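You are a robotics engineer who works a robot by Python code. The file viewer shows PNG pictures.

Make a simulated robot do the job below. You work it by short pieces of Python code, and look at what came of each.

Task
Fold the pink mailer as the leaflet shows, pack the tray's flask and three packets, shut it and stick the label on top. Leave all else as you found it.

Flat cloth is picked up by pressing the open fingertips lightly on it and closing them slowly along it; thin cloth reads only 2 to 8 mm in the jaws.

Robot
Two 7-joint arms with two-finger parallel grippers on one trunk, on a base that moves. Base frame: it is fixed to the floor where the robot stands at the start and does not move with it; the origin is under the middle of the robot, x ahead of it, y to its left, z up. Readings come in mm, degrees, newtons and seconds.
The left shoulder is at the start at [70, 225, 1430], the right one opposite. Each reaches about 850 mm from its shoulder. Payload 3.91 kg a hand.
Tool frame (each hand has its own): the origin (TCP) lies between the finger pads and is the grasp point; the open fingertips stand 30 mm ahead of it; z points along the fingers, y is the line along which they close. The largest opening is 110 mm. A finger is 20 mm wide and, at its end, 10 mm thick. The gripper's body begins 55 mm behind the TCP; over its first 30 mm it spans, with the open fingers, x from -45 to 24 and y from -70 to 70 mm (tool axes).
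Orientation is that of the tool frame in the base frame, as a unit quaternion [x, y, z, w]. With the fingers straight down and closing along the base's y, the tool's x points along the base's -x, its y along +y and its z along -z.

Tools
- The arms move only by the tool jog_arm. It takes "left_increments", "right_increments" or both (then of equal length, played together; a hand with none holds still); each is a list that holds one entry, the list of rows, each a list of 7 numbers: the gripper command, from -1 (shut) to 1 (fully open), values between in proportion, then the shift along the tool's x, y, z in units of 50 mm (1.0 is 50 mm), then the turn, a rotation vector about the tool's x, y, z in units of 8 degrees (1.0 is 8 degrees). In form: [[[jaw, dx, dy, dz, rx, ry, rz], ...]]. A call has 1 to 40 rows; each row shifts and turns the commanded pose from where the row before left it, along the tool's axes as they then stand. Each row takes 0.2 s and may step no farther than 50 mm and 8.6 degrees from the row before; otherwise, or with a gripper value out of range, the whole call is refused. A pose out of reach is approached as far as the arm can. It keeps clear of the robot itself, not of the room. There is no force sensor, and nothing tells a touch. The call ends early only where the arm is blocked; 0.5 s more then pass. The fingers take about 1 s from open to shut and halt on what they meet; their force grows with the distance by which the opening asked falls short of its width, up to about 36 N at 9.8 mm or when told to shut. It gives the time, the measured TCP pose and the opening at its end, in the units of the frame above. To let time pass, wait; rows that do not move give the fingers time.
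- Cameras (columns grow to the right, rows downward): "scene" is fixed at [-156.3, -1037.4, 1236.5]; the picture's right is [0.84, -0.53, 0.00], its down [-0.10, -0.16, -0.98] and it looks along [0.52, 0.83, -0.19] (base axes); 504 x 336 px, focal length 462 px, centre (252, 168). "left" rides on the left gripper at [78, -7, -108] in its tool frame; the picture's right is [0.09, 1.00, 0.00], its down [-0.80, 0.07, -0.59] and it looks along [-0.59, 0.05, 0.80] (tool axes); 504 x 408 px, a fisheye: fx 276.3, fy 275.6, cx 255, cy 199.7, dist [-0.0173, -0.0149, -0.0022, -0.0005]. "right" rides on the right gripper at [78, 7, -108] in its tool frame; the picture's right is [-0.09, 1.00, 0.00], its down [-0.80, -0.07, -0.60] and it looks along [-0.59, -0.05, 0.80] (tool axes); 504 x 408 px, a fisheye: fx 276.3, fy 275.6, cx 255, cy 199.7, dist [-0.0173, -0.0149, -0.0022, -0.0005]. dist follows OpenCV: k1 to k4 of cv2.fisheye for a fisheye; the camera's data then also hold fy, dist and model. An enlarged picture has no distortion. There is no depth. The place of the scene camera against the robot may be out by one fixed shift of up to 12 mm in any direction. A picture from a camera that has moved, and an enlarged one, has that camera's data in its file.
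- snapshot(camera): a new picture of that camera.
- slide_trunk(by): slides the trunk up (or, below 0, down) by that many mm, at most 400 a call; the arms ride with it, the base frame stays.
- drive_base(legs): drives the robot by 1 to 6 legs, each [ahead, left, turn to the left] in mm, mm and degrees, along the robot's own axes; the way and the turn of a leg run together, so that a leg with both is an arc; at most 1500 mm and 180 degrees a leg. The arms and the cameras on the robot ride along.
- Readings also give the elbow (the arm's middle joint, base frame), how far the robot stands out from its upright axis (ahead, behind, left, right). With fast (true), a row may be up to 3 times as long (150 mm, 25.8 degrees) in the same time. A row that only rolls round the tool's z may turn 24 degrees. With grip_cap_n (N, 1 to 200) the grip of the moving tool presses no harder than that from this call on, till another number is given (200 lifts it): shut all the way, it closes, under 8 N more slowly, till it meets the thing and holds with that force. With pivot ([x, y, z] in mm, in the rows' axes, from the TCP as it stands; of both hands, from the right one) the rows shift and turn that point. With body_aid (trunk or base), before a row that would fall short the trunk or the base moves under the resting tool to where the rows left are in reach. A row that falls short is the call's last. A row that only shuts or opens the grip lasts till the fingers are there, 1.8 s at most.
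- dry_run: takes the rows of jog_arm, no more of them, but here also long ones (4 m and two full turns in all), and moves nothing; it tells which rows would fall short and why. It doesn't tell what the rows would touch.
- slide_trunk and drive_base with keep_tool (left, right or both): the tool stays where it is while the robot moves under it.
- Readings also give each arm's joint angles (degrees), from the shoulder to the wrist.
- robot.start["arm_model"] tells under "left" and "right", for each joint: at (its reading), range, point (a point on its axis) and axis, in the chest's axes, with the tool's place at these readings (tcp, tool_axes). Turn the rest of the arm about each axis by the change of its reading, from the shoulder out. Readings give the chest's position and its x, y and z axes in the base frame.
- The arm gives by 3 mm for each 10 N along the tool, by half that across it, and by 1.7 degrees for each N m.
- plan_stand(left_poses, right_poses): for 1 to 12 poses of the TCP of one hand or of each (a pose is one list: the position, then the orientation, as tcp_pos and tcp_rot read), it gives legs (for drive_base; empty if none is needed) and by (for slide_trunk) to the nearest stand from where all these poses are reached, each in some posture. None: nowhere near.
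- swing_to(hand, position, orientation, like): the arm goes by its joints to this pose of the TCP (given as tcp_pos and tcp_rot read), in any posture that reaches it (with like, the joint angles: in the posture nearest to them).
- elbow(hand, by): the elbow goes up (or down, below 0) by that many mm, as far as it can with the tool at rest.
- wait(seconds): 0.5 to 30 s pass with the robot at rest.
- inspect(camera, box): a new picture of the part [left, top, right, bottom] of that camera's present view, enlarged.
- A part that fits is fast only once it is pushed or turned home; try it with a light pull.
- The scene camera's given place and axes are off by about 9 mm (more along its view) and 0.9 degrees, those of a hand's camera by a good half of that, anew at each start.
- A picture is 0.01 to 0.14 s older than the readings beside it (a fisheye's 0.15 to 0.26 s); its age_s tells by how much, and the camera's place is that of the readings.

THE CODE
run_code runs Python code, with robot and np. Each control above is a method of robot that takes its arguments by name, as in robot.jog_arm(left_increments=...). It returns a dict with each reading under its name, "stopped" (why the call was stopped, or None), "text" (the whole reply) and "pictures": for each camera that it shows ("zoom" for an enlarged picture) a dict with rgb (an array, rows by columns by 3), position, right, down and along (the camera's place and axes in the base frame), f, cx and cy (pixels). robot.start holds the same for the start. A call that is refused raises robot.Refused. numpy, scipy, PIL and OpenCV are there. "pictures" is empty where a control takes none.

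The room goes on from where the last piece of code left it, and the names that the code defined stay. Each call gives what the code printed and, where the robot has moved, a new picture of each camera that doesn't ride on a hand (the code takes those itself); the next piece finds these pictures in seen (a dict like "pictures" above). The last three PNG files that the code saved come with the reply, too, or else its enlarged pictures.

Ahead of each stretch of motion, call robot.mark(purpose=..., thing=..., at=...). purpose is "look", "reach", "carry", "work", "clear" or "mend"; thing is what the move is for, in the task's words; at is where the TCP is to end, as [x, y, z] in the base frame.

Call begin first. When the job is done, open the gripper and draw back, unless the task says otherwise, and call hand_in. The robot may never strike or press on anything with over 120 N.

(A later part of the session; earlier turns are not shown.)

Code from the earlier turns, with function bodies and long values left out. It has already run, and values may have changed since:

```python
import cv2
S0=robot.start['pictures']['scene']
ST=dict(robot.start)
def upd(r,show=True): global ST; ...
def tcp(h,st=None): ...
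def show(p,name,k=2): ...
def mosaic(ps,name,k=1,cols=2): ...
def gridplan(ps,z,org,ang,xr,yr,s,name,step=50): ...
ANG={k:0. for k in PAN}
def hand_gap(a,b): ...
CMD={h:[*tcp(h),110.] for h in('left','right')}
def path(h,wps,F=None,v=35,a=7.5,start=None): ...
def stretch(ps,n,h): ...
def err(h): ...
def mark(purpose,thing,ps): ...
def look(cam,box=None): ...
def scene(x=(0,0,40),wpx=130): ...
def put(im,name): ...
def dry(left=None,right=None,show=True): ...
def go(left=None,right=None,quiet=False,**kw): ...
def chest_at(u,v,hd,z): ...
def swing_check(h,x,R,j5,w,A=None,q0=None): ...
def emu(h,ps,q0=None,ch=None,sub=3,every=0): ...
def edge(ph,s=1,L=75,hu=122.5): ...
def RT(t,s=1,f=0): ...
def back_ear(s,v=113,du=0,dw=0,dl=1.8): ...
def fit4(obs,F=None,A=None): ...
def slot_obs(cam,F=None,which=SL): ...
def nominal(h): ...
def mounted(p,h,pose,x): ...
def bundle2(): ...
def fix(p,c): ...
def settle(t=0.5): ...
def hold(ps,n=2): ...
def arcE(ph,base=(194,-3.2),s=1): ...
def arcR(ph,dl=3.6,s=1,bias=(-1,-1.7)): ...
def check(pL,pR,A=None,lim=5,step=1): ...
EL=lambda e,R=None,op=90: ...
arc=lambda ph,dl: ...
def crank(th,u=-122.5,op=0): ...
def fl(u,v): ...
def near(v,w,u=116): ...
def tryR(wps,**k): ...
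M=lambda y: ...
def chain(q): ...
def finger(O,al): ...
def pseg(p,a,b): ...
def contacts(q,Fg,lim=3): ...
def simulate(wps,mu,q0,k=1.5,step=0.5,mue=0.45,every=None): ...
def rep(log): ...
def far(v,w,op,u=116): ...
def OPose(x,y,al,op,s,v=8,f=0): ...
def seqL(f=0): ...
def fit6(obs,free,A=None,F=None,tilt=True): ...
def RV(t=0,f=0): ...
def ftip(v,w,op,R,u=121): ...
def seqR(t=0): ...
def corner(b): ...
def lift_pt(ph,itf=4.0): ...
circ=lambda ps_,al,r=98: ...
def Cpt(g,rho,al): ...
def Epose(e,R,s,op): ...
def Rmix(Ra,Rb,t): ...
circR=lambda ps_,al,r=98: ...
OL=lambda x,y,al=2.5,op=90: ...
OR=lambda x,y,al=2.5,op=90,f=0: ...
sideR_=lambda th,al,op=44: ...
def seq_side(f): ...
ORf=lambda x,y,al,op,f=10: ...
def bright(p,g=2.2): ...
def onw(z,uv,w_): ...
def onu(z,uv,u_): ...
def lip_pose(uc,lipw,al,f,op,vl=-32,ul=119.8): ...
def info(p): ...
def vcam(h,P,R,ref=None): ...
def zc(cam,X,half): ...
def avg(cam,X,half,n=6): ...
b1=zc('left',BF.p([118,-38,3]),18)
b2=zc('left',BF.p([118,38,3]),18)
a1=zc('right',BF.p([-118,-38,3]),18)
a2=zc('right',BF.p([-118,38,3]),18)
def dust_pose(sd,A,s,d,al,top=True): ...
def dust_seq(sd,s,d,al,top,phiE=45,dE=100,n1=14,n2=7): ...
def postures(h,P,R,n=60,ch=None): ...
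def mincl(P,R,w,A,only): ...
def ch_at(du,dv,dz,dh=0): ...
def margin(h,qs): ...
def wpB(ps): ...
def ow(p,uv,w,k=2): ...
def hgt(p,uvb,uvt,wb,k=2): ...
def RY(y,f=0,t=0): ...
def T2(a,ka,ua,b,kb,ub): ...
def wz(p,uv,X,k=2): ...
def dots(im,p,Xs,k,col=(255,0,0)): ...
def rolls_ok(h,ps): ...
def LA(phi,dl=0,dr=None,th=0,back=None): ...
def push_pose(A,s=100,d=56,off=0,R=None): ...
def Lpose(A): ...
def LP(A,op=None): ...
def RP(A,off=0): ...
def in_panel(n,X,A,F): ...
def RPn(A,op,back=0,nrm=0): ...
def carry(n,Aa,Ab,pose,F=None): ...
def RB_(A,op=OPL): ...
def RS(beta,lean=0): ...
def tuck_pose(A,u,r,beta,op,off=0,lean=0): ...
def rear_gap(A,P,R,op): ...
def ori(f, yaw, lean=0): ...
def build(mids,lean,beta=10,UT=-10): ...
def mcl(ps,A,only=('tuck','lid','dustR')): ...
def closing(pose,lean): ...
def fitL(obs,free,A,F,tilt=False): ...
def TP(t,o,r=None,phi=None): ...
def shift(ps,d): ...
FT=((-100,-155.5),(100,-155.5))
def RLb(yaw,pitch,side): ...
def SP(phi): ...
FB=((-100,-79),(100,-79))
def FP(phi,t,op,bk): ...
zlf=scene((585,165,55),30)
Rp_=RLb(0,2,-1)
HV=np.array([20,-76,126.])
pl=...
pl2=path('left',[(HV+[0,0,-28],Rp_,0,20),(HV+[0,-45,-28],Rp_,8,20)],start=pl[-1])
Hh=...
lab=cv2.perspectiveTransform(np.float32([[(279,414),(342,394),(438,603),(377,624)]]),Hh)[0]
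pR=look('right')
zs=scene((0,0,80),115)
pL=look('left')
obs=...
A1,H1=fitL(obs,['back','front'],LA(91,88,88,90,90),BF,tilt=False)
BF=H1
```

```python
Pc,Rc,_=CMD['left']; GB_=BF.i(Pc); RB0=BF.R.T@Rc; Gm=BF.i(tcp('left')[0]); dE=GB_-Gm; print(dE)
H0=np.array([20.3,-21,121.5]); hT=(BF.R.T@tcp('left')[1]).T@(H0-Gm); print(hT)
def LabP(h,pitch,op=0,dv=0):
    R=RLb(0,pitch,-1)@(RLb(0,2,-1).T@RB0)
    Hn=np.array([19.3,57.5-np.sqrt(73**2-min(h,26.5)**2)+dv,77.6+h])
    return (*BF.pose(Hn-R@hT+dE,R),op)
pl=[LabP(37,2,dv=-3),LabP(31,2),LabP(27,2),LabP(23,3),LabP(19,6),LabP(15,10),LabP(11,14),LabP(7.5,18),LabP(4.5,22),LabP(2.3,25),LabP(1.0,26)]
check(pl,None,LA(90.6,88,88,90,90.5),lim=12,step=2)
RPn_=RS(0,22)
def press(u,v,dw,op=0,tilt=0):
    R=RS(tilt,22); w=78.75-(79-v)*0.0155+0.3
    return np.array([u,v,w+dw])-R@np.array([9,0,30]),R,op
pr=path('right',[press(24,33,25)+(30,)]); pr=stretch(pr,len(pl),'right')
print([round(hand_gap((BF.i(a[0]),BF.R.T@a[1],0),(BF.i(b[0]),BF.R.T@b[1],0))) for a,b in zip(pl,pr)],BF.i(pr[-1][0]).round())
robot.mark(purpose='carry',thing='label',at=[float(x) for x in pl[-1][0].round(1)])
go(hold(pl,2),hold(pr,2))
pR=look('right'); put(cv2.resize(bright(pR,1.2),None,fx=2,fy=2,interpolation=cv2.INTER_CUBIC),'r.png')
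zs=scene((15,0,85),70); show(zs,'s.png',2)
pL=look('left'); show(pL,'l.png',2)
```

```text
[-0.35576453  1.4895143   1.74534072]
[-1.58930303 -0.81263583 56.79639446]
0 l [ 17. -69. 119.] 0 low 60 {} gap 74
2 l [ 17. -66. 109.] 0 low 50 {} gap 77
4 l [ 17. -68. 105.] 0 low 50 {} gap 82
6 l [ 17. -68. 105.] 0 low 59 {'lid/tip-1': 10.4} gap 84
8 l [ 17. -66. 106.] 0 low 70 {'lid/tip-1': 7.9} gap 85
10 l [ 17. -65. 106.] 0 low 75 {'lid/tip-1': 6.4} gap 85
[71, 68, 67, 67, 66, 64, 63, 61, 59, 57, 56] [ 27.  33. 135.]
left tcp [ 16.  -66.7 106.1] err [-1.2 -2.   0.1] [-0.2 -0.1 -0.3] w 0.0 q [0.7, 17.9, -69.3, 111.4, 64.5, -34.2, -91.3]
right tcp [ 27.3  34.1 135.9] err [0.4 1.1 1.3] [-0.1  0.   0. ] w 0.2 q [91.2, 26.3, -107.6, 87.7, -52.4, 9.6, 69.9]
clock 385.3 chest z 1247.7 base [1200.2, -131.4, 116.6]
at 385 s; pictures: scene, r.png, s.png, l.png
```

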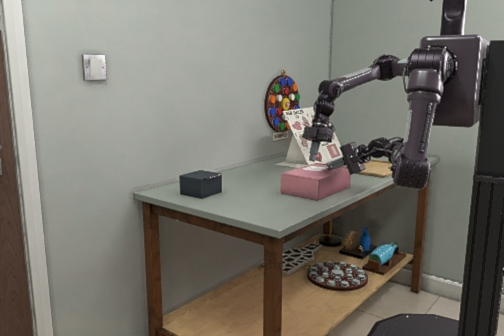

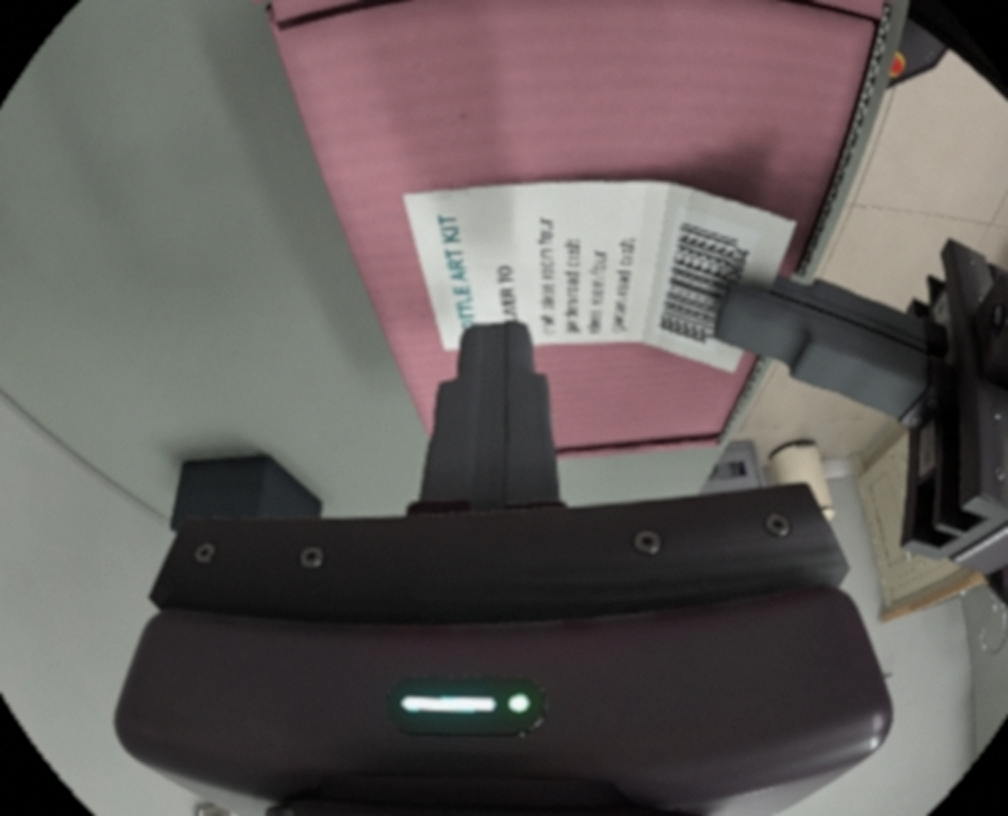

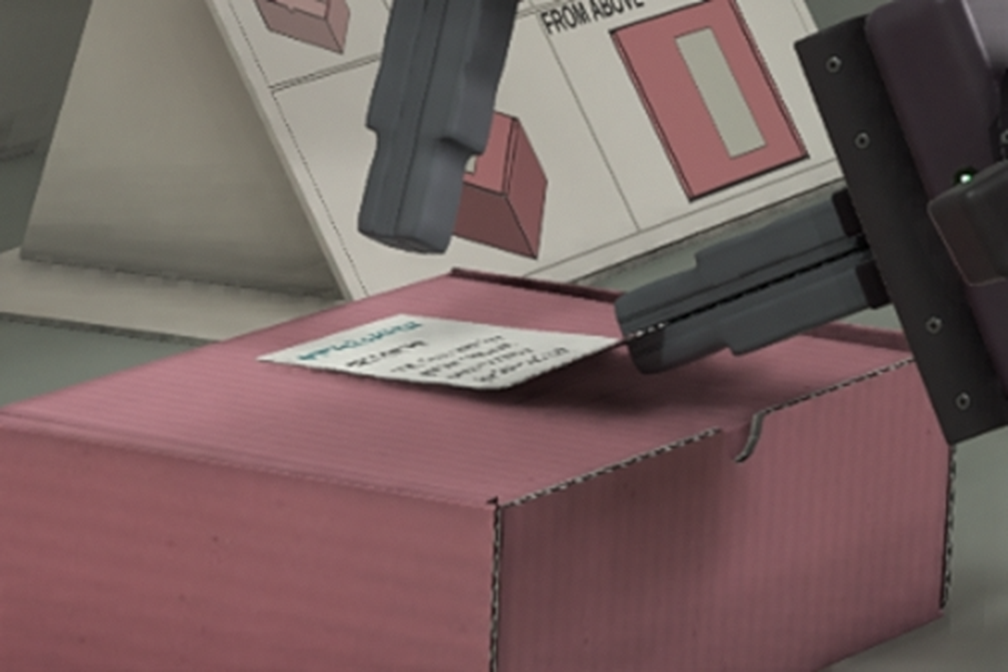

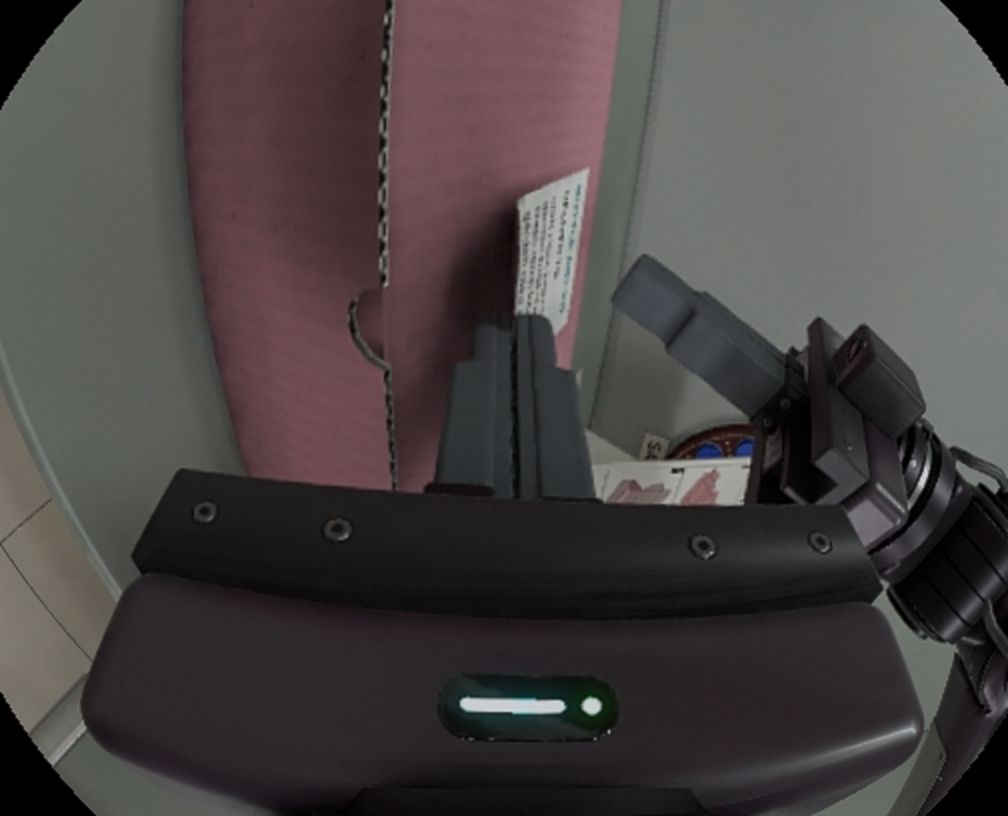

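```python
print('far',ow(pR,(405,196),78.4),ow(pR,(443,349),78.4),T2(pR,2,(443,349),pL,2,(588,169)),T2(pR,2,(405,196),zs,2,(403,315)))
print('bend',T2(pR,2,(643,342),zs,2,(500,390)),T2(pR,2,(643,342),pL,2,(519,200)))
print('lid corners',ow(pR,(281,30),78.75),ow(pR,(872,22),76.5),ow(pR,(720,437),76.5))
```

```text
far [56.  56.9 78.4] [-18.8  58.7  78.4] (array([-19. ,  58.8,  78.1]), array([0.1, 0.1])) (array([56.1, 56.6, 78.2]), array([0.3, 0.3]))
bend (array([-21.6, -19.1,  80.3]), array([0.2, 0.2])) (array([-20.6, -18.8,  81.3]), array([0.4, 0.4]))
lid corners [115.2  76.3  78.7] [115.  -75.3  76.5] [-119.4  -77.3   76.5]
at 385 s; pictures: none, as the robot has not moved
```

```python
pl=shift([tuple(CMD['left'])]*1,[0,-0.2,-1.3])+shift([tuple(CMD['left'])]*1,[0,-0.3,-2.5])
pr=path('right',[press(21,28,6)+(12,),press(21,28,0)+(6,),press(21,28,-4.2)+(2.2,)])
pl=pl+[pl[-1]]*(len(pr)-2)
mark('work','label',pr)
go(hold(pl,3),hold(pr,3))
pR=look('right'); put(cv2.resize(bright(pR,1.2),None,fx=2,fy=2,interpolation=cv2.INTER_CUBIC),'r.png')
zs=scene((15,0,85),70); show(zs,'s.png',2)
```

```text
left tcp [ 16.8 -66.4 102.5] err [-0.5 -1.4 -1. ] [-0.2 -0.1 -0.1] w 0.0 q [0.8, 17.7, -69.2, 110.7, 64.2, -34.2, -90.8]
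right tcp [ 24.2  27.4 108.2] err [ 0.3 -0.6  2.9] [-0.   0.1  0. ] w 0.2 q [88.1, 25.6, -108.3, 86.8, -50.2, 7.5, 69.0]
clock 387.5 chest z 1246.4 base [1200.2, -131.4, 116.6]
at 388 s; pictures: scene, r.png, s.png
```

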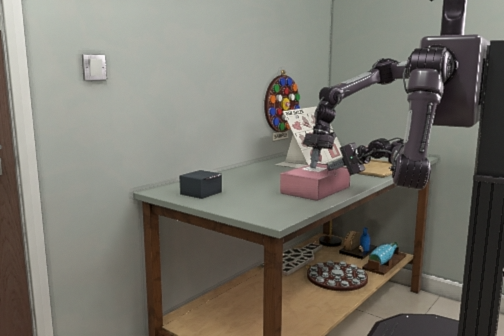

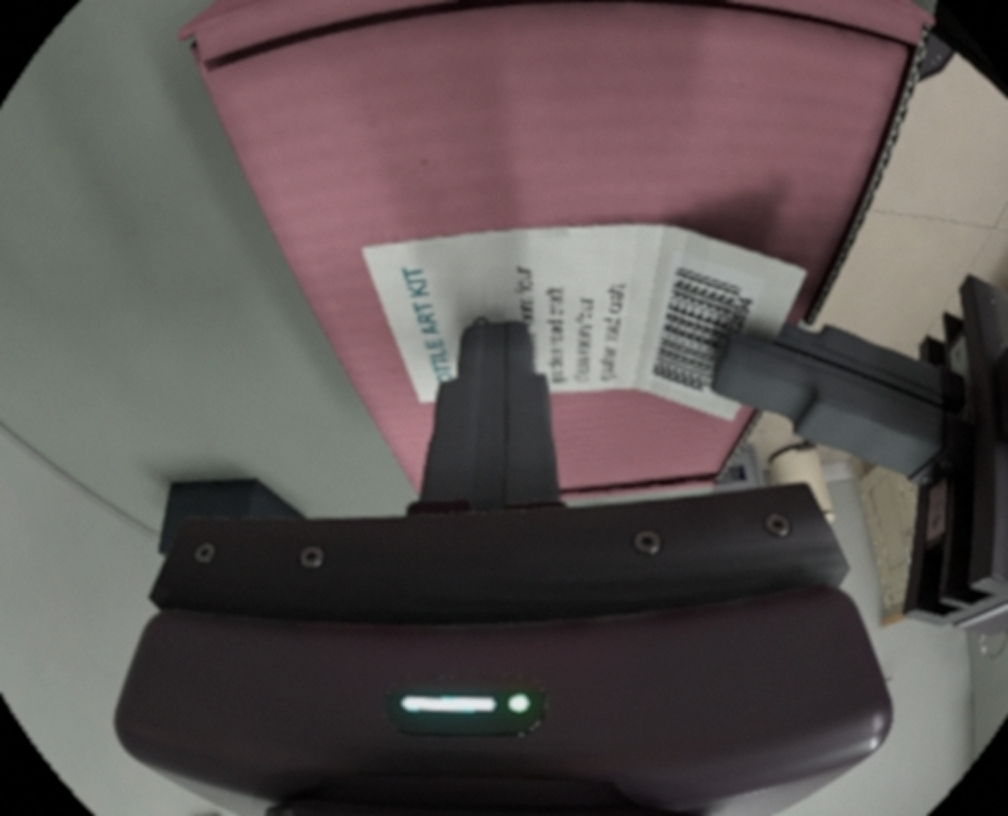

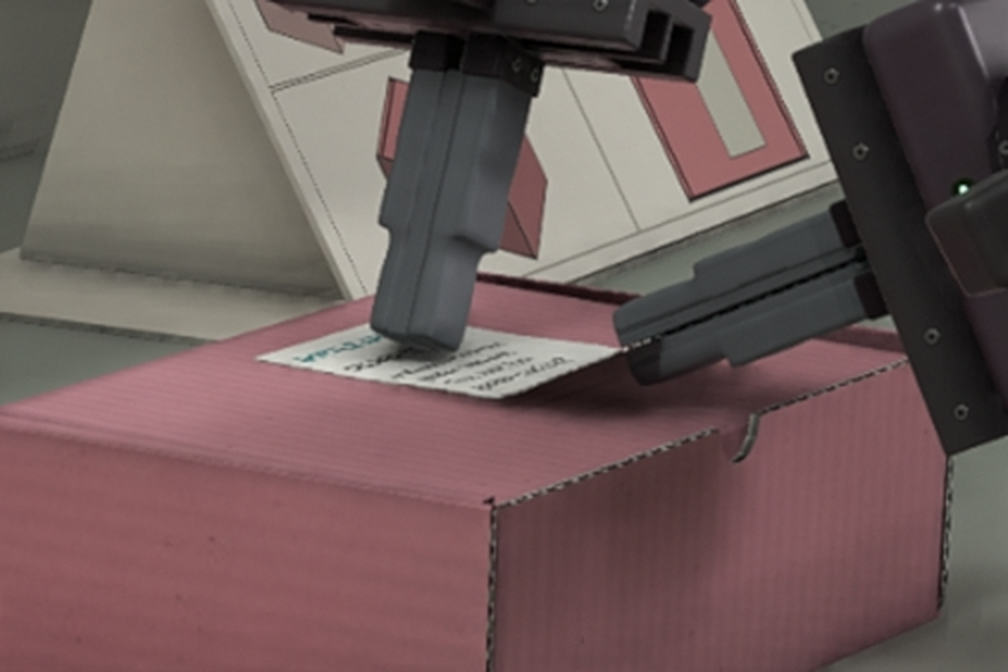

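```python
Pc,Rc,_=CMD['left']; G=BF.i(Pc); RB1=BF.R.T@Rc
pl0=[(Pc+BF.R@np.array([0,0,1.0]),Rc,7)]
pl1=path('left',[(G-10*RB1[:,2]+[0,0,1],RB1,7,10),(G-30*RB1[:,2]+[0,0,1],RB1,8,20),([-35,-118,135],RLb(-8,24,-1),30,30),([-110,-135,165],RLb(-20,22,-1),75,32)],start=pl0[-1])
check(pl0+pl1,None,LA(90.8,88,88,90,90.5),lim=12)
mark('clear','label',pl1)
go(pl0+pl1+[pl1[-1]]*2,None)
pR=look('right'); put(cv2.resize(bright(pR,1.2),None,fx=2,fy=2,interpolation=cv2.INTER_CUBIC),'r.png')
zl=zc('left',BF.p([19,0,78]),55); show(zl,'l.png',2)
```

```text
0 l [ 17. -65. 104.] 7 low 74 {'front/fin-1': 11.3, 'lid/tip-1': 2.8, 'lid/fin-1': 11.3, 'tuck/fin-1': 11.6} gap 45
1 l [ 17. -74. 109.] 7 low 78 {'lid/tip-1': 6.7} gap 48
2 l [ 17. -92. 118.] 8 low 87 {} gap 50
3 l [  -0. -101.  123.] 15 low 91 {} gap 52
4 l [ -18. -109.  129.] 23 low 96 {} gap 57
5 l [ -35. -118.  135.] 30 low 100 {} gap 67
6 l [ -60. -124.  145.] 45 low 103 {} gap 83
7 l [ -85. -129.  155.] 60 low 106 {} gap 106
8 l [-110. -135.  165.] 75 low 109 {} gap 131
left tcp [-111.3 -135.6  162.6] err [-1.3 -0.6 -2.4] [-0.1 -0.2  0. ] w 75.2 q [-2.7, 74.2, -65.7, 138.2, 39.0, -18.7, -48.2]
right tcp [ 24.3  27.5 107.9] err [ 0.4 -0.5  2.6] [ 0.  -0.1 -0.1] w 0.2 q [88.2, 25.6, -108.4, 86.8, -50.2, 7.4, 69.0]
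clock 391.0 chest z 1247.8 base [1200.2, -131.4, 116.6]
at 391 s; pictures: scene, r.png, l.png
```

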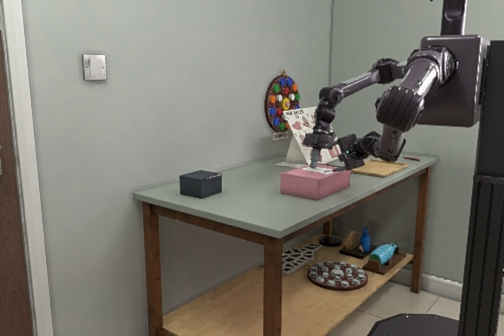

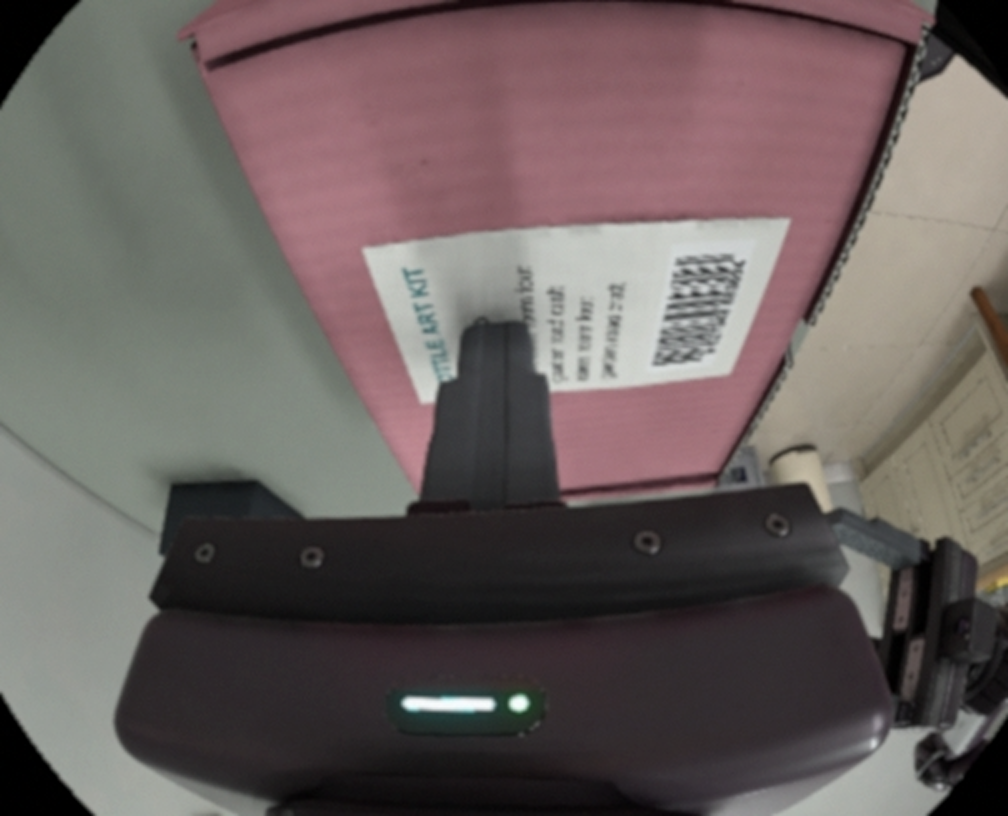

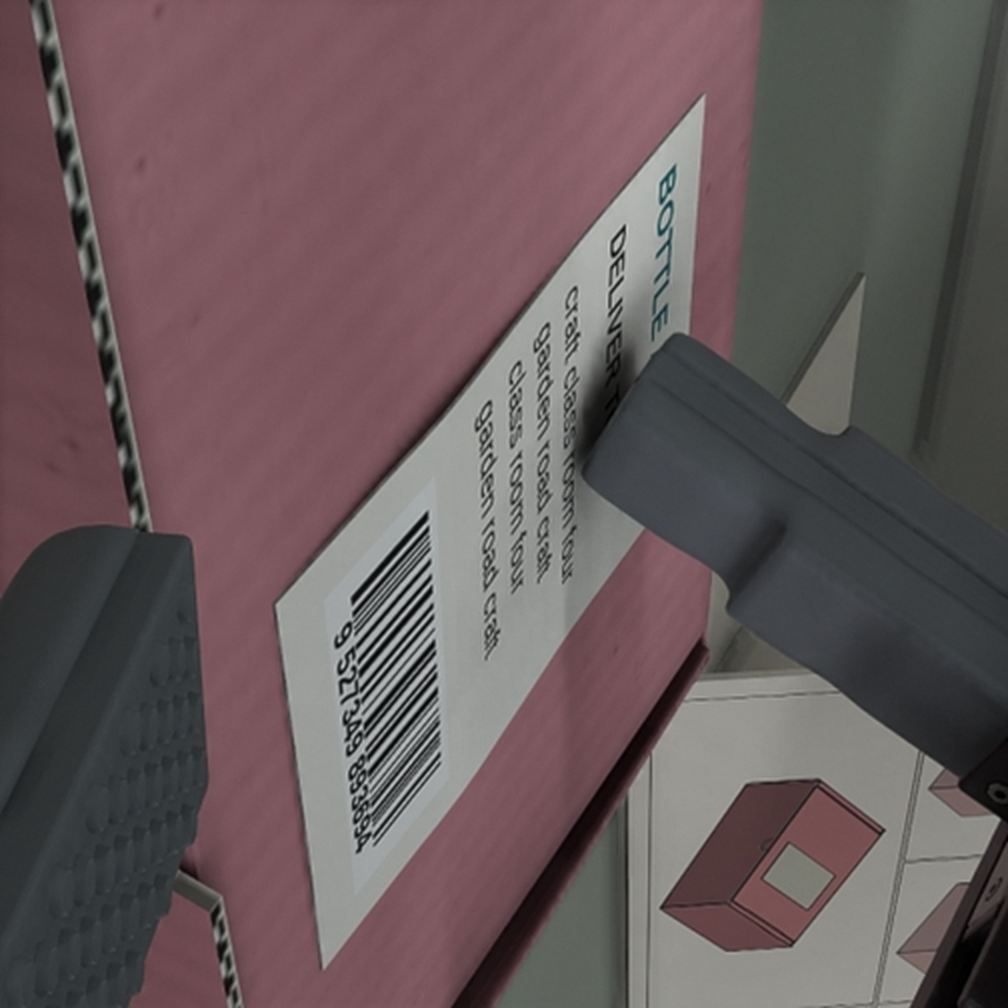

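```python
def press(u,v,dw,op=0,tilt=0):
    R=RS(tilt,22); w=78.75-(79-v)*0.021+0.3
    return np.array([u,v,w+dw])-R@np.array([9,0,30]),R,op
pr=path('right',[press(21,26,4)+(9,),press(20,12,7)+(16,),press(19,-1,3)+(16,),press(19,-2,-1)+(4,),press(19,-2,-4.6)+(2,)])
mark('work','label',pr); go(None,hold(pr,3))
z1=zc('left',BF.p([19,0,78]),55)
pr=path('right',[press(19,-4,4)+(9,),press(19,-21,7)+(18,),press(18,-37,3)+(18,),press(18,-38,-1)+(4,),press(18,-38,-4.8)+(2,)])
mark('work','label',pr); go(None,hold(pr,3))
z2=zc('left',BF.p([19,0,78]),55)
show(z1,'a.png',2); show(z2,'b.png',2)
```

```text
left tcp [-111.3 -135.8  162.4] err [-1.3 -0.8 -2.6] [-0.1 -0.2  0. ] w 75.2 q [-2.7, 74.0, -65.7, 137.9, 38.9, -18.6, -48.2]
right tcp [ 22.1  -2.4 107.5] err [ 0.2 -0.4  3.5] [ 0.2  0.1 -0.1] w 0.2 q [88.0, 27.4, -108.8, 93.2, -49.4, 3.8, 72.2]
clock 393.0 chest z 1248.7 base [1200.3, -131.4, 116.6]
left tcp [-111.3 -135.7  162.4] err [-1.3 -0.7 -2.6] [-0.1 -0.2  0. ] w 75.2 q [-2.7, 73.9, -65.7, 137.9, 38.9, -18.6, -48.2]
right tcp [ 20.1 -37.5 106.7] err [-0.8  0.5  3.7] [ 0.1  0.1 -0. ] w 0.2 q [86.9, 29.3, -108.0, 100.4, -49.7, -1.0, 75.5]
clock 395.1 chest z 1248.7 base [1200.3, -131.4, 116.6]
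at 395 s; pictures: scene, a.png, b.png
```

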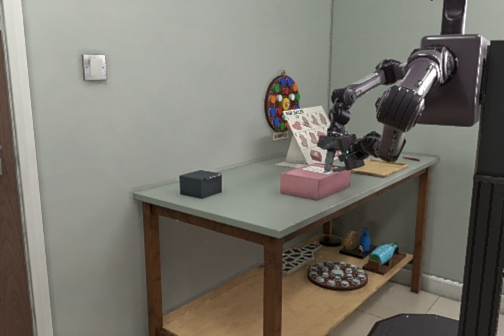

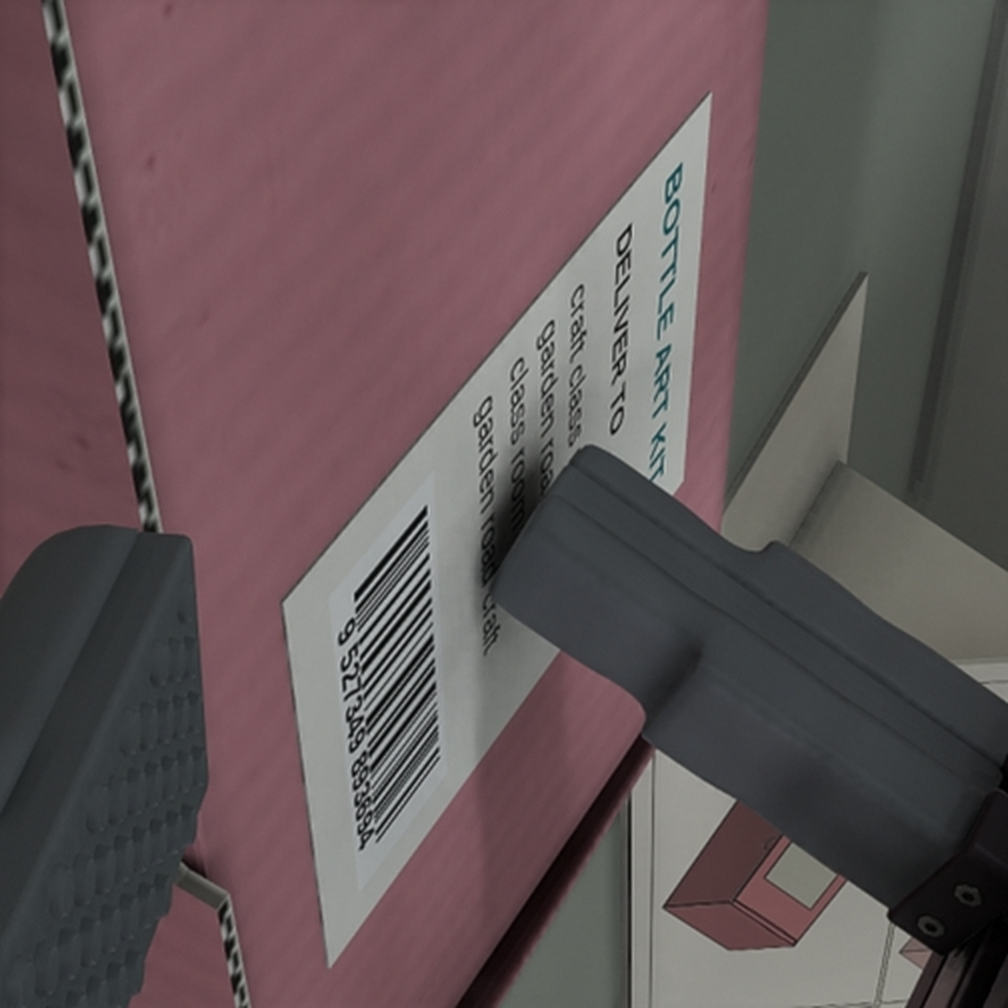

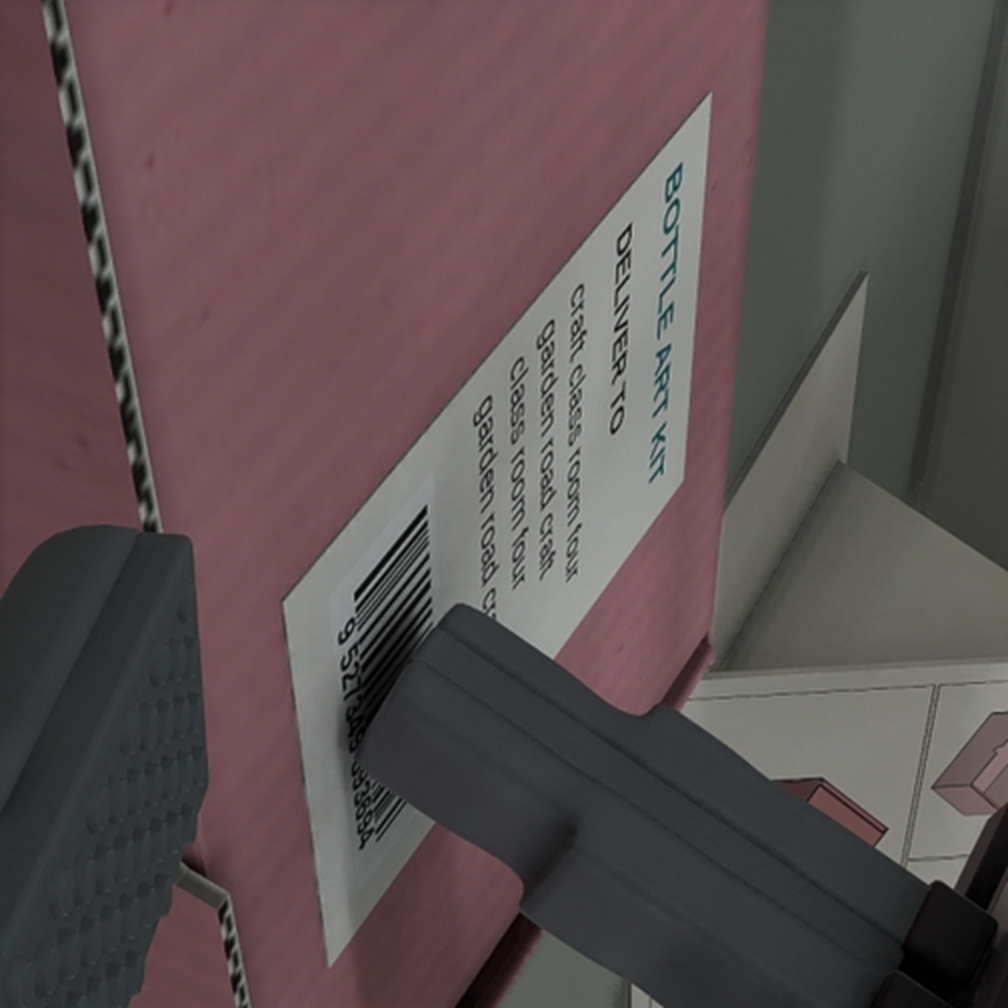

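```python
def pr2(u,dw,op=78): return press(u,0,dw,op,1.2)
pr=path('right',[press(18,-36,5)+(10,),press(10,-20,10,30,0.6)+(10,),pr2(-6,9)+(9,)]); pr=hold(pr,2)
pr+=path('right',[pr2(-6,0)+(5,),pr2(-6,-4.8)+(2.5,)],start=pr[-1]); pr=hold(pr,2)
mark('work','label',pr); go(None,pr,quiet=True); print(err('right'),ST['right_grip_width'])
z1=zc('left',BF.p([19,0,78]),55)
pr=path('right',[pr2(-4,5)+(10,),pr2(22,8)+(26,),pr2(46,4)+(24,),pr2(46,-0.5)+(5,),pr2(46,-4.8)+(2.5,)]); pr=hold(pr,2)
mark('work','label',pr); go(None,pr,quiet=True); print(err('right'))
z2=zc('left',BF.p([19,0,78]),55)
show(z1,'a.png',2); show(z2,'b.png',2)
```

```text
(array([-0.2,  0.6,  3.9]), array([ 0.5, -0.2, -0.1])) 77.8
(array([0.3, 1.7, 4.3]), array([ 0.5, -0.2, -0.1]))
at 401 s; pictures: scene, a.png, b.png
```

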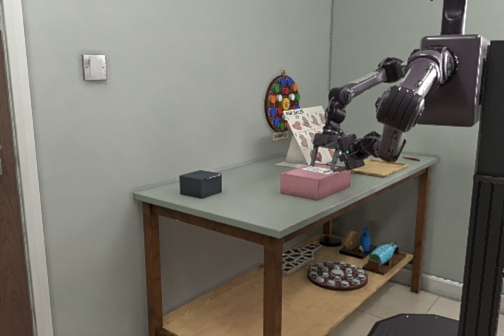

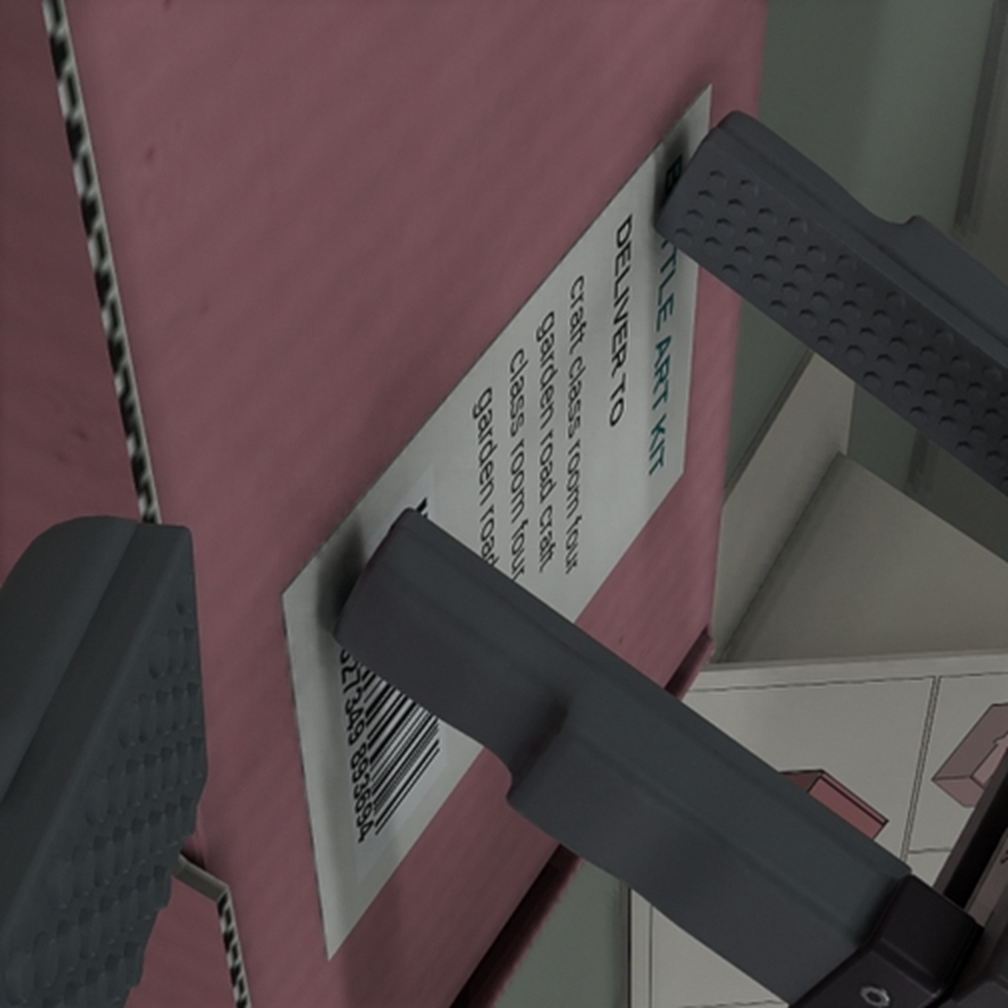

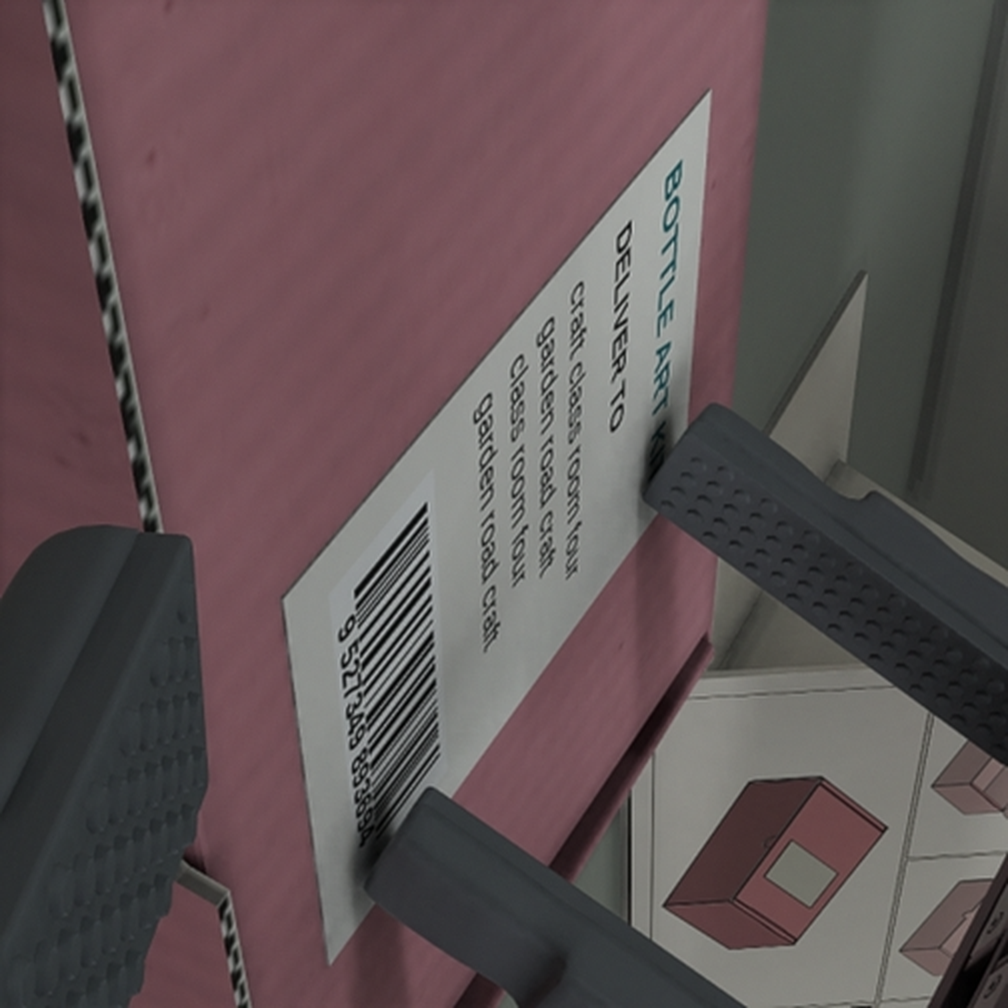

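```python
G=BF.i(CMD['right'][0]); Rc=BF.R.T@CMD['right'][1]
pr=path('right',[(G+[0,0,16],Rc,78,16),([135,-10,245],RS(0,20),110,30)])
GL=BF.i(CMD['left'][0]); RLc=BF.R.T@CMD['left'][1]
pl=path('left',[(GL+[-55,15,50],RLb(-20,32,-1),110,12)])
if not dry(pl,pr,False): pl=[(CMD['left'][0],CMD['left'][1],110)]
mark('clear','pink mailer',pr)
go(hold(stretch(pl,len(pr),'left'),2),hold(pr,2))
upd(robot.wait(seconds=3))
pR=look('right'); put(cv2.resize(bright(pR,1.2),None,fx=2,fy=2,interpolation=cv2.INTER_CUBIC),'r.png')
zs=scene((0,0,55),105); show(zs,'s.png',2)
pS=look('scene'); 
a=cv2.resize(np.asarray(S0['rgb']).astype(np.uint8)[90:310,120:460],None,fx=3,fy=3,interpolation=cv2.INTER_CUBIC); b=cv2.resize(np.asarray(pS['rgb']).astype(np.uint8)[90:310,120:460],None,fx=3,fy=3,interpolation=cv2.INTER_CUBIC)
put(np.vstack([a,b]),'cmp.png')
```

```text
left hand would fall short: row 6 (row 6: joint 4 at its end (1 is at the shoulder); short by 12.0 mm and 2.0 degrees; another posture of the arm reaches the last pose; with body_aid the robot looks for a place from which the rows are in reach)
left tcp [-110.6 -135.4  162.6] err [-0.6 -0.4 -2.4] [-0.1 -0.2  0. ] w 109.9 q [-2.8, 74.6, -65.7, 138.8, 39.2, -18.8, -48.3]
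right tcp [136.1 -11.3 245.5] err [ 1.1 -1.3  0.5] [0.1 0.1 0.3] w 110.0 q [106.6, 49.1, -104.4, 110.9, -65.2, 16.4, 71.4]
clock 403.3 chest z 1244.7 base [1200.2, -131.4, 116.6]
at 406 s; pictures: scene, r.png, s.png, cmp.png
```

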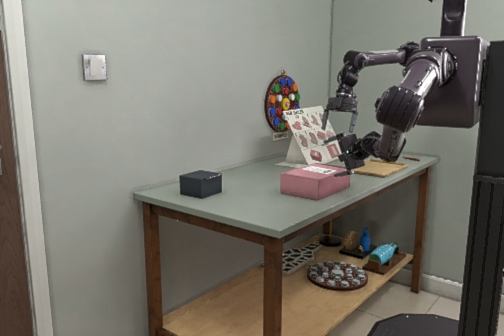

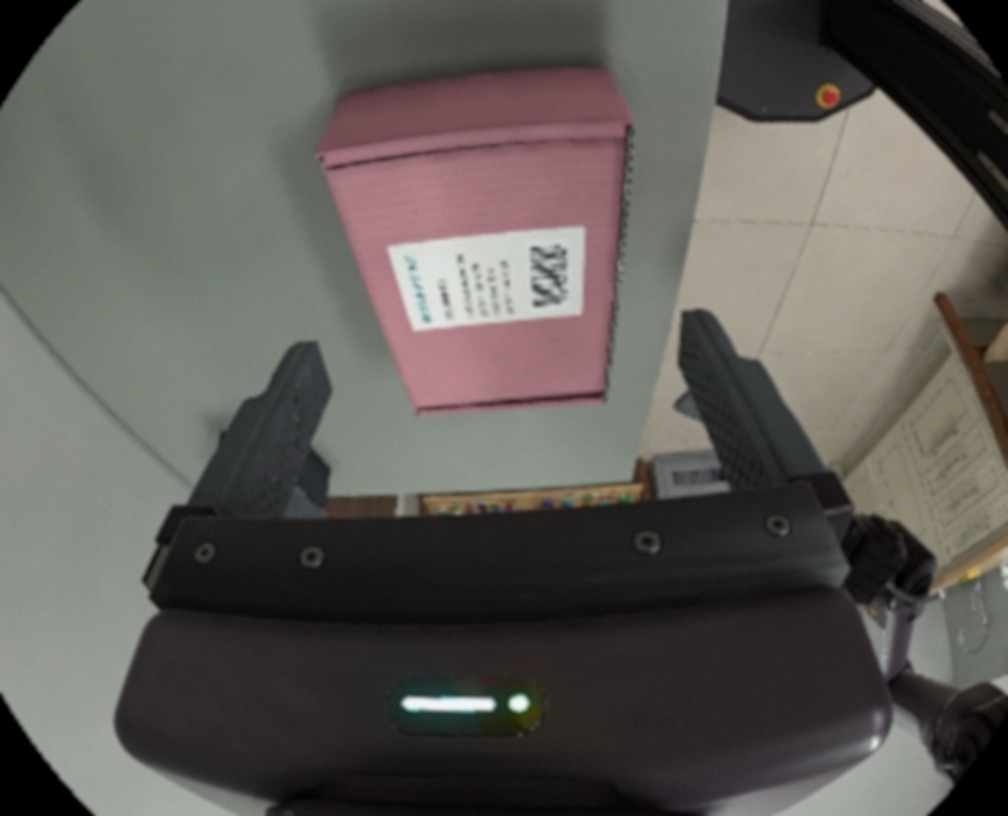

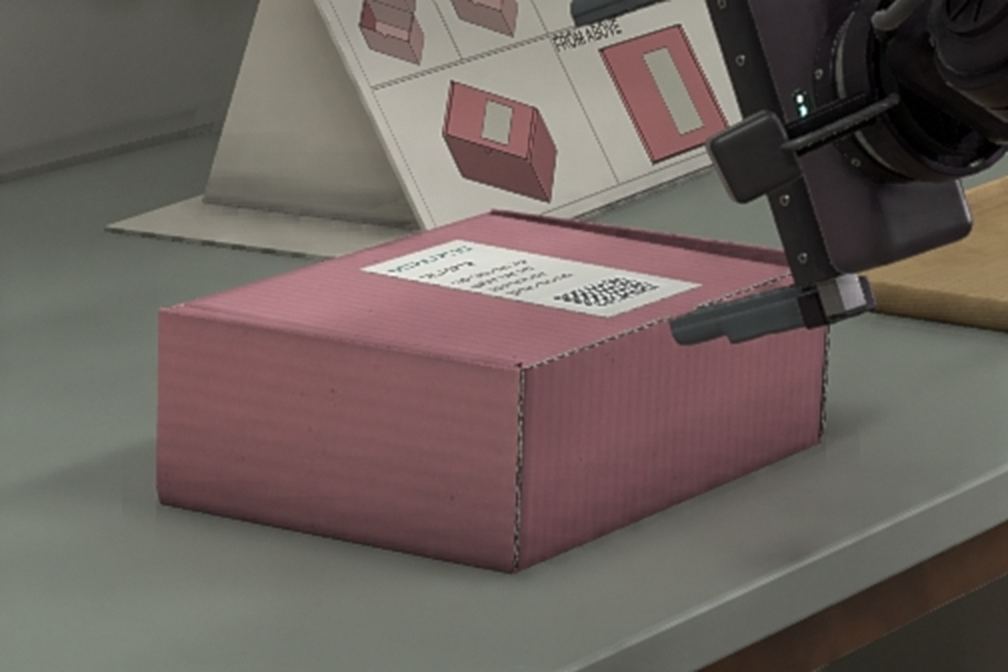

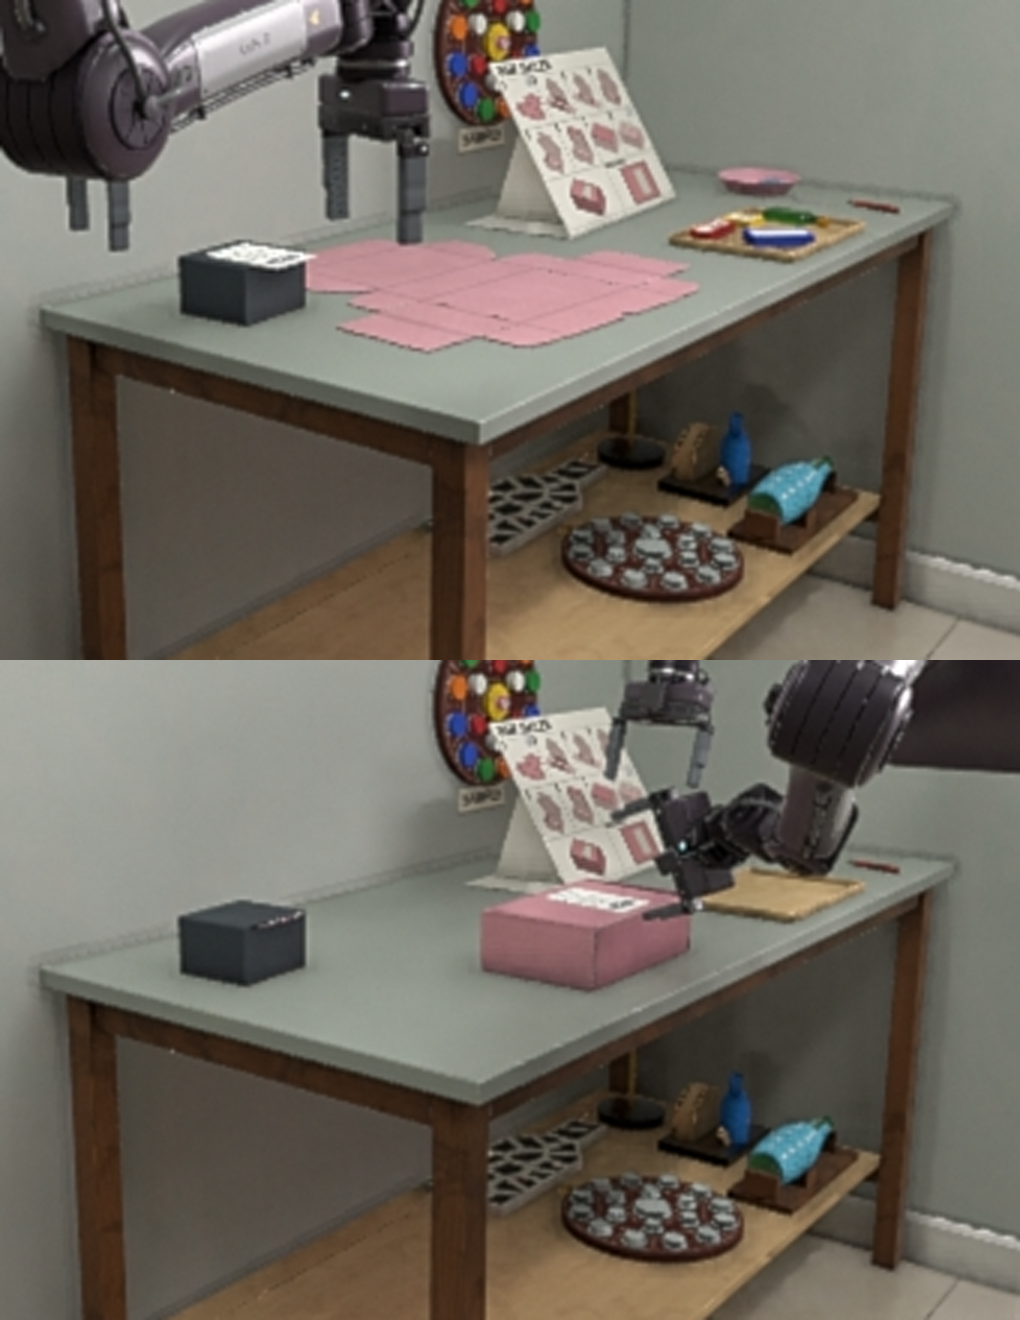

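```python
GL=BF.i(CMD['left'][0]); RLc=BF.R.T@CMD['left'][1]
pl=path('left',[([-200,-110,190],RLb(-12,28,-1),110,30),([-300,-60,215],RLb(-5,32,-1),110,30)])
check(pl,None,LA(91,88,88,90,90),lim=60,step=3)
mark('clear','pink mailer',pl)
go(hold(pl,2),None)
pR=look('right'); gridplan([pR],BF.o[2]+77.3,BF.o,BF.a,(-140,140),(-100,100),3.5,'g.png',20)
def norm(p,box):
    im=np.asarray(p['rgb']).astype(float)[box[1]:box[3],box[0]:box[2]]; im=np.clip(im/np.percentile(im,90)*200,0,255).astype(np.uint8)
    return cv2.resize(im,(500,500),interpolation=cv2.INTER_CUBIC)
mosaic([norm(a1,(60,130,340,410)),norm(a2,(70,170,350,450)),norm(b1,(150,130,430,410)),norm(b2,(170,160,450,440))],'m.png',1,2)
zs=scene((0,0,55),105); show(zs,'s.png',2)
```

```text
0 l [-132. -129.  171.] 110 low 99 {'front/tip-1': 52.1, 'lid/tip-1': 57.4, 'tuck/tip-1': 58.5, 'earFL/tip-1': 53.0, 'sideL/tip-1': 49.8, 'stripL/tip-1': 53.0, 'innerL/tip-1': 54.2} gap 229
3 l [-200. -110.  190.] 110 low 118 {} gap 294
6 l [-275.  -72.  209.] 110 low 137 {} gap 356
left tcp [-300.9  -62.8  213.6] err [-0.9 -2.8 -1.4] [ 0.  -0.3 -0. ] w 109.9 q [10.3, 106.3, -49.3, 133.3, 10.2, -21.3, 2.1]
right tcp [136.  -11.3 246.1] err [ 1.  -1.3  1.1] [ 0.1 -0.   0.3] w 110.0 q [106.6, 49.3, -104.3, 111.0, -65.3, 16.4, 71.3]
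clock 408.4 chest z 1244.7 base [1200.2, -131.4, 116.6]
at 408 s; pictures: scene, g.png, m.png, s.png
```

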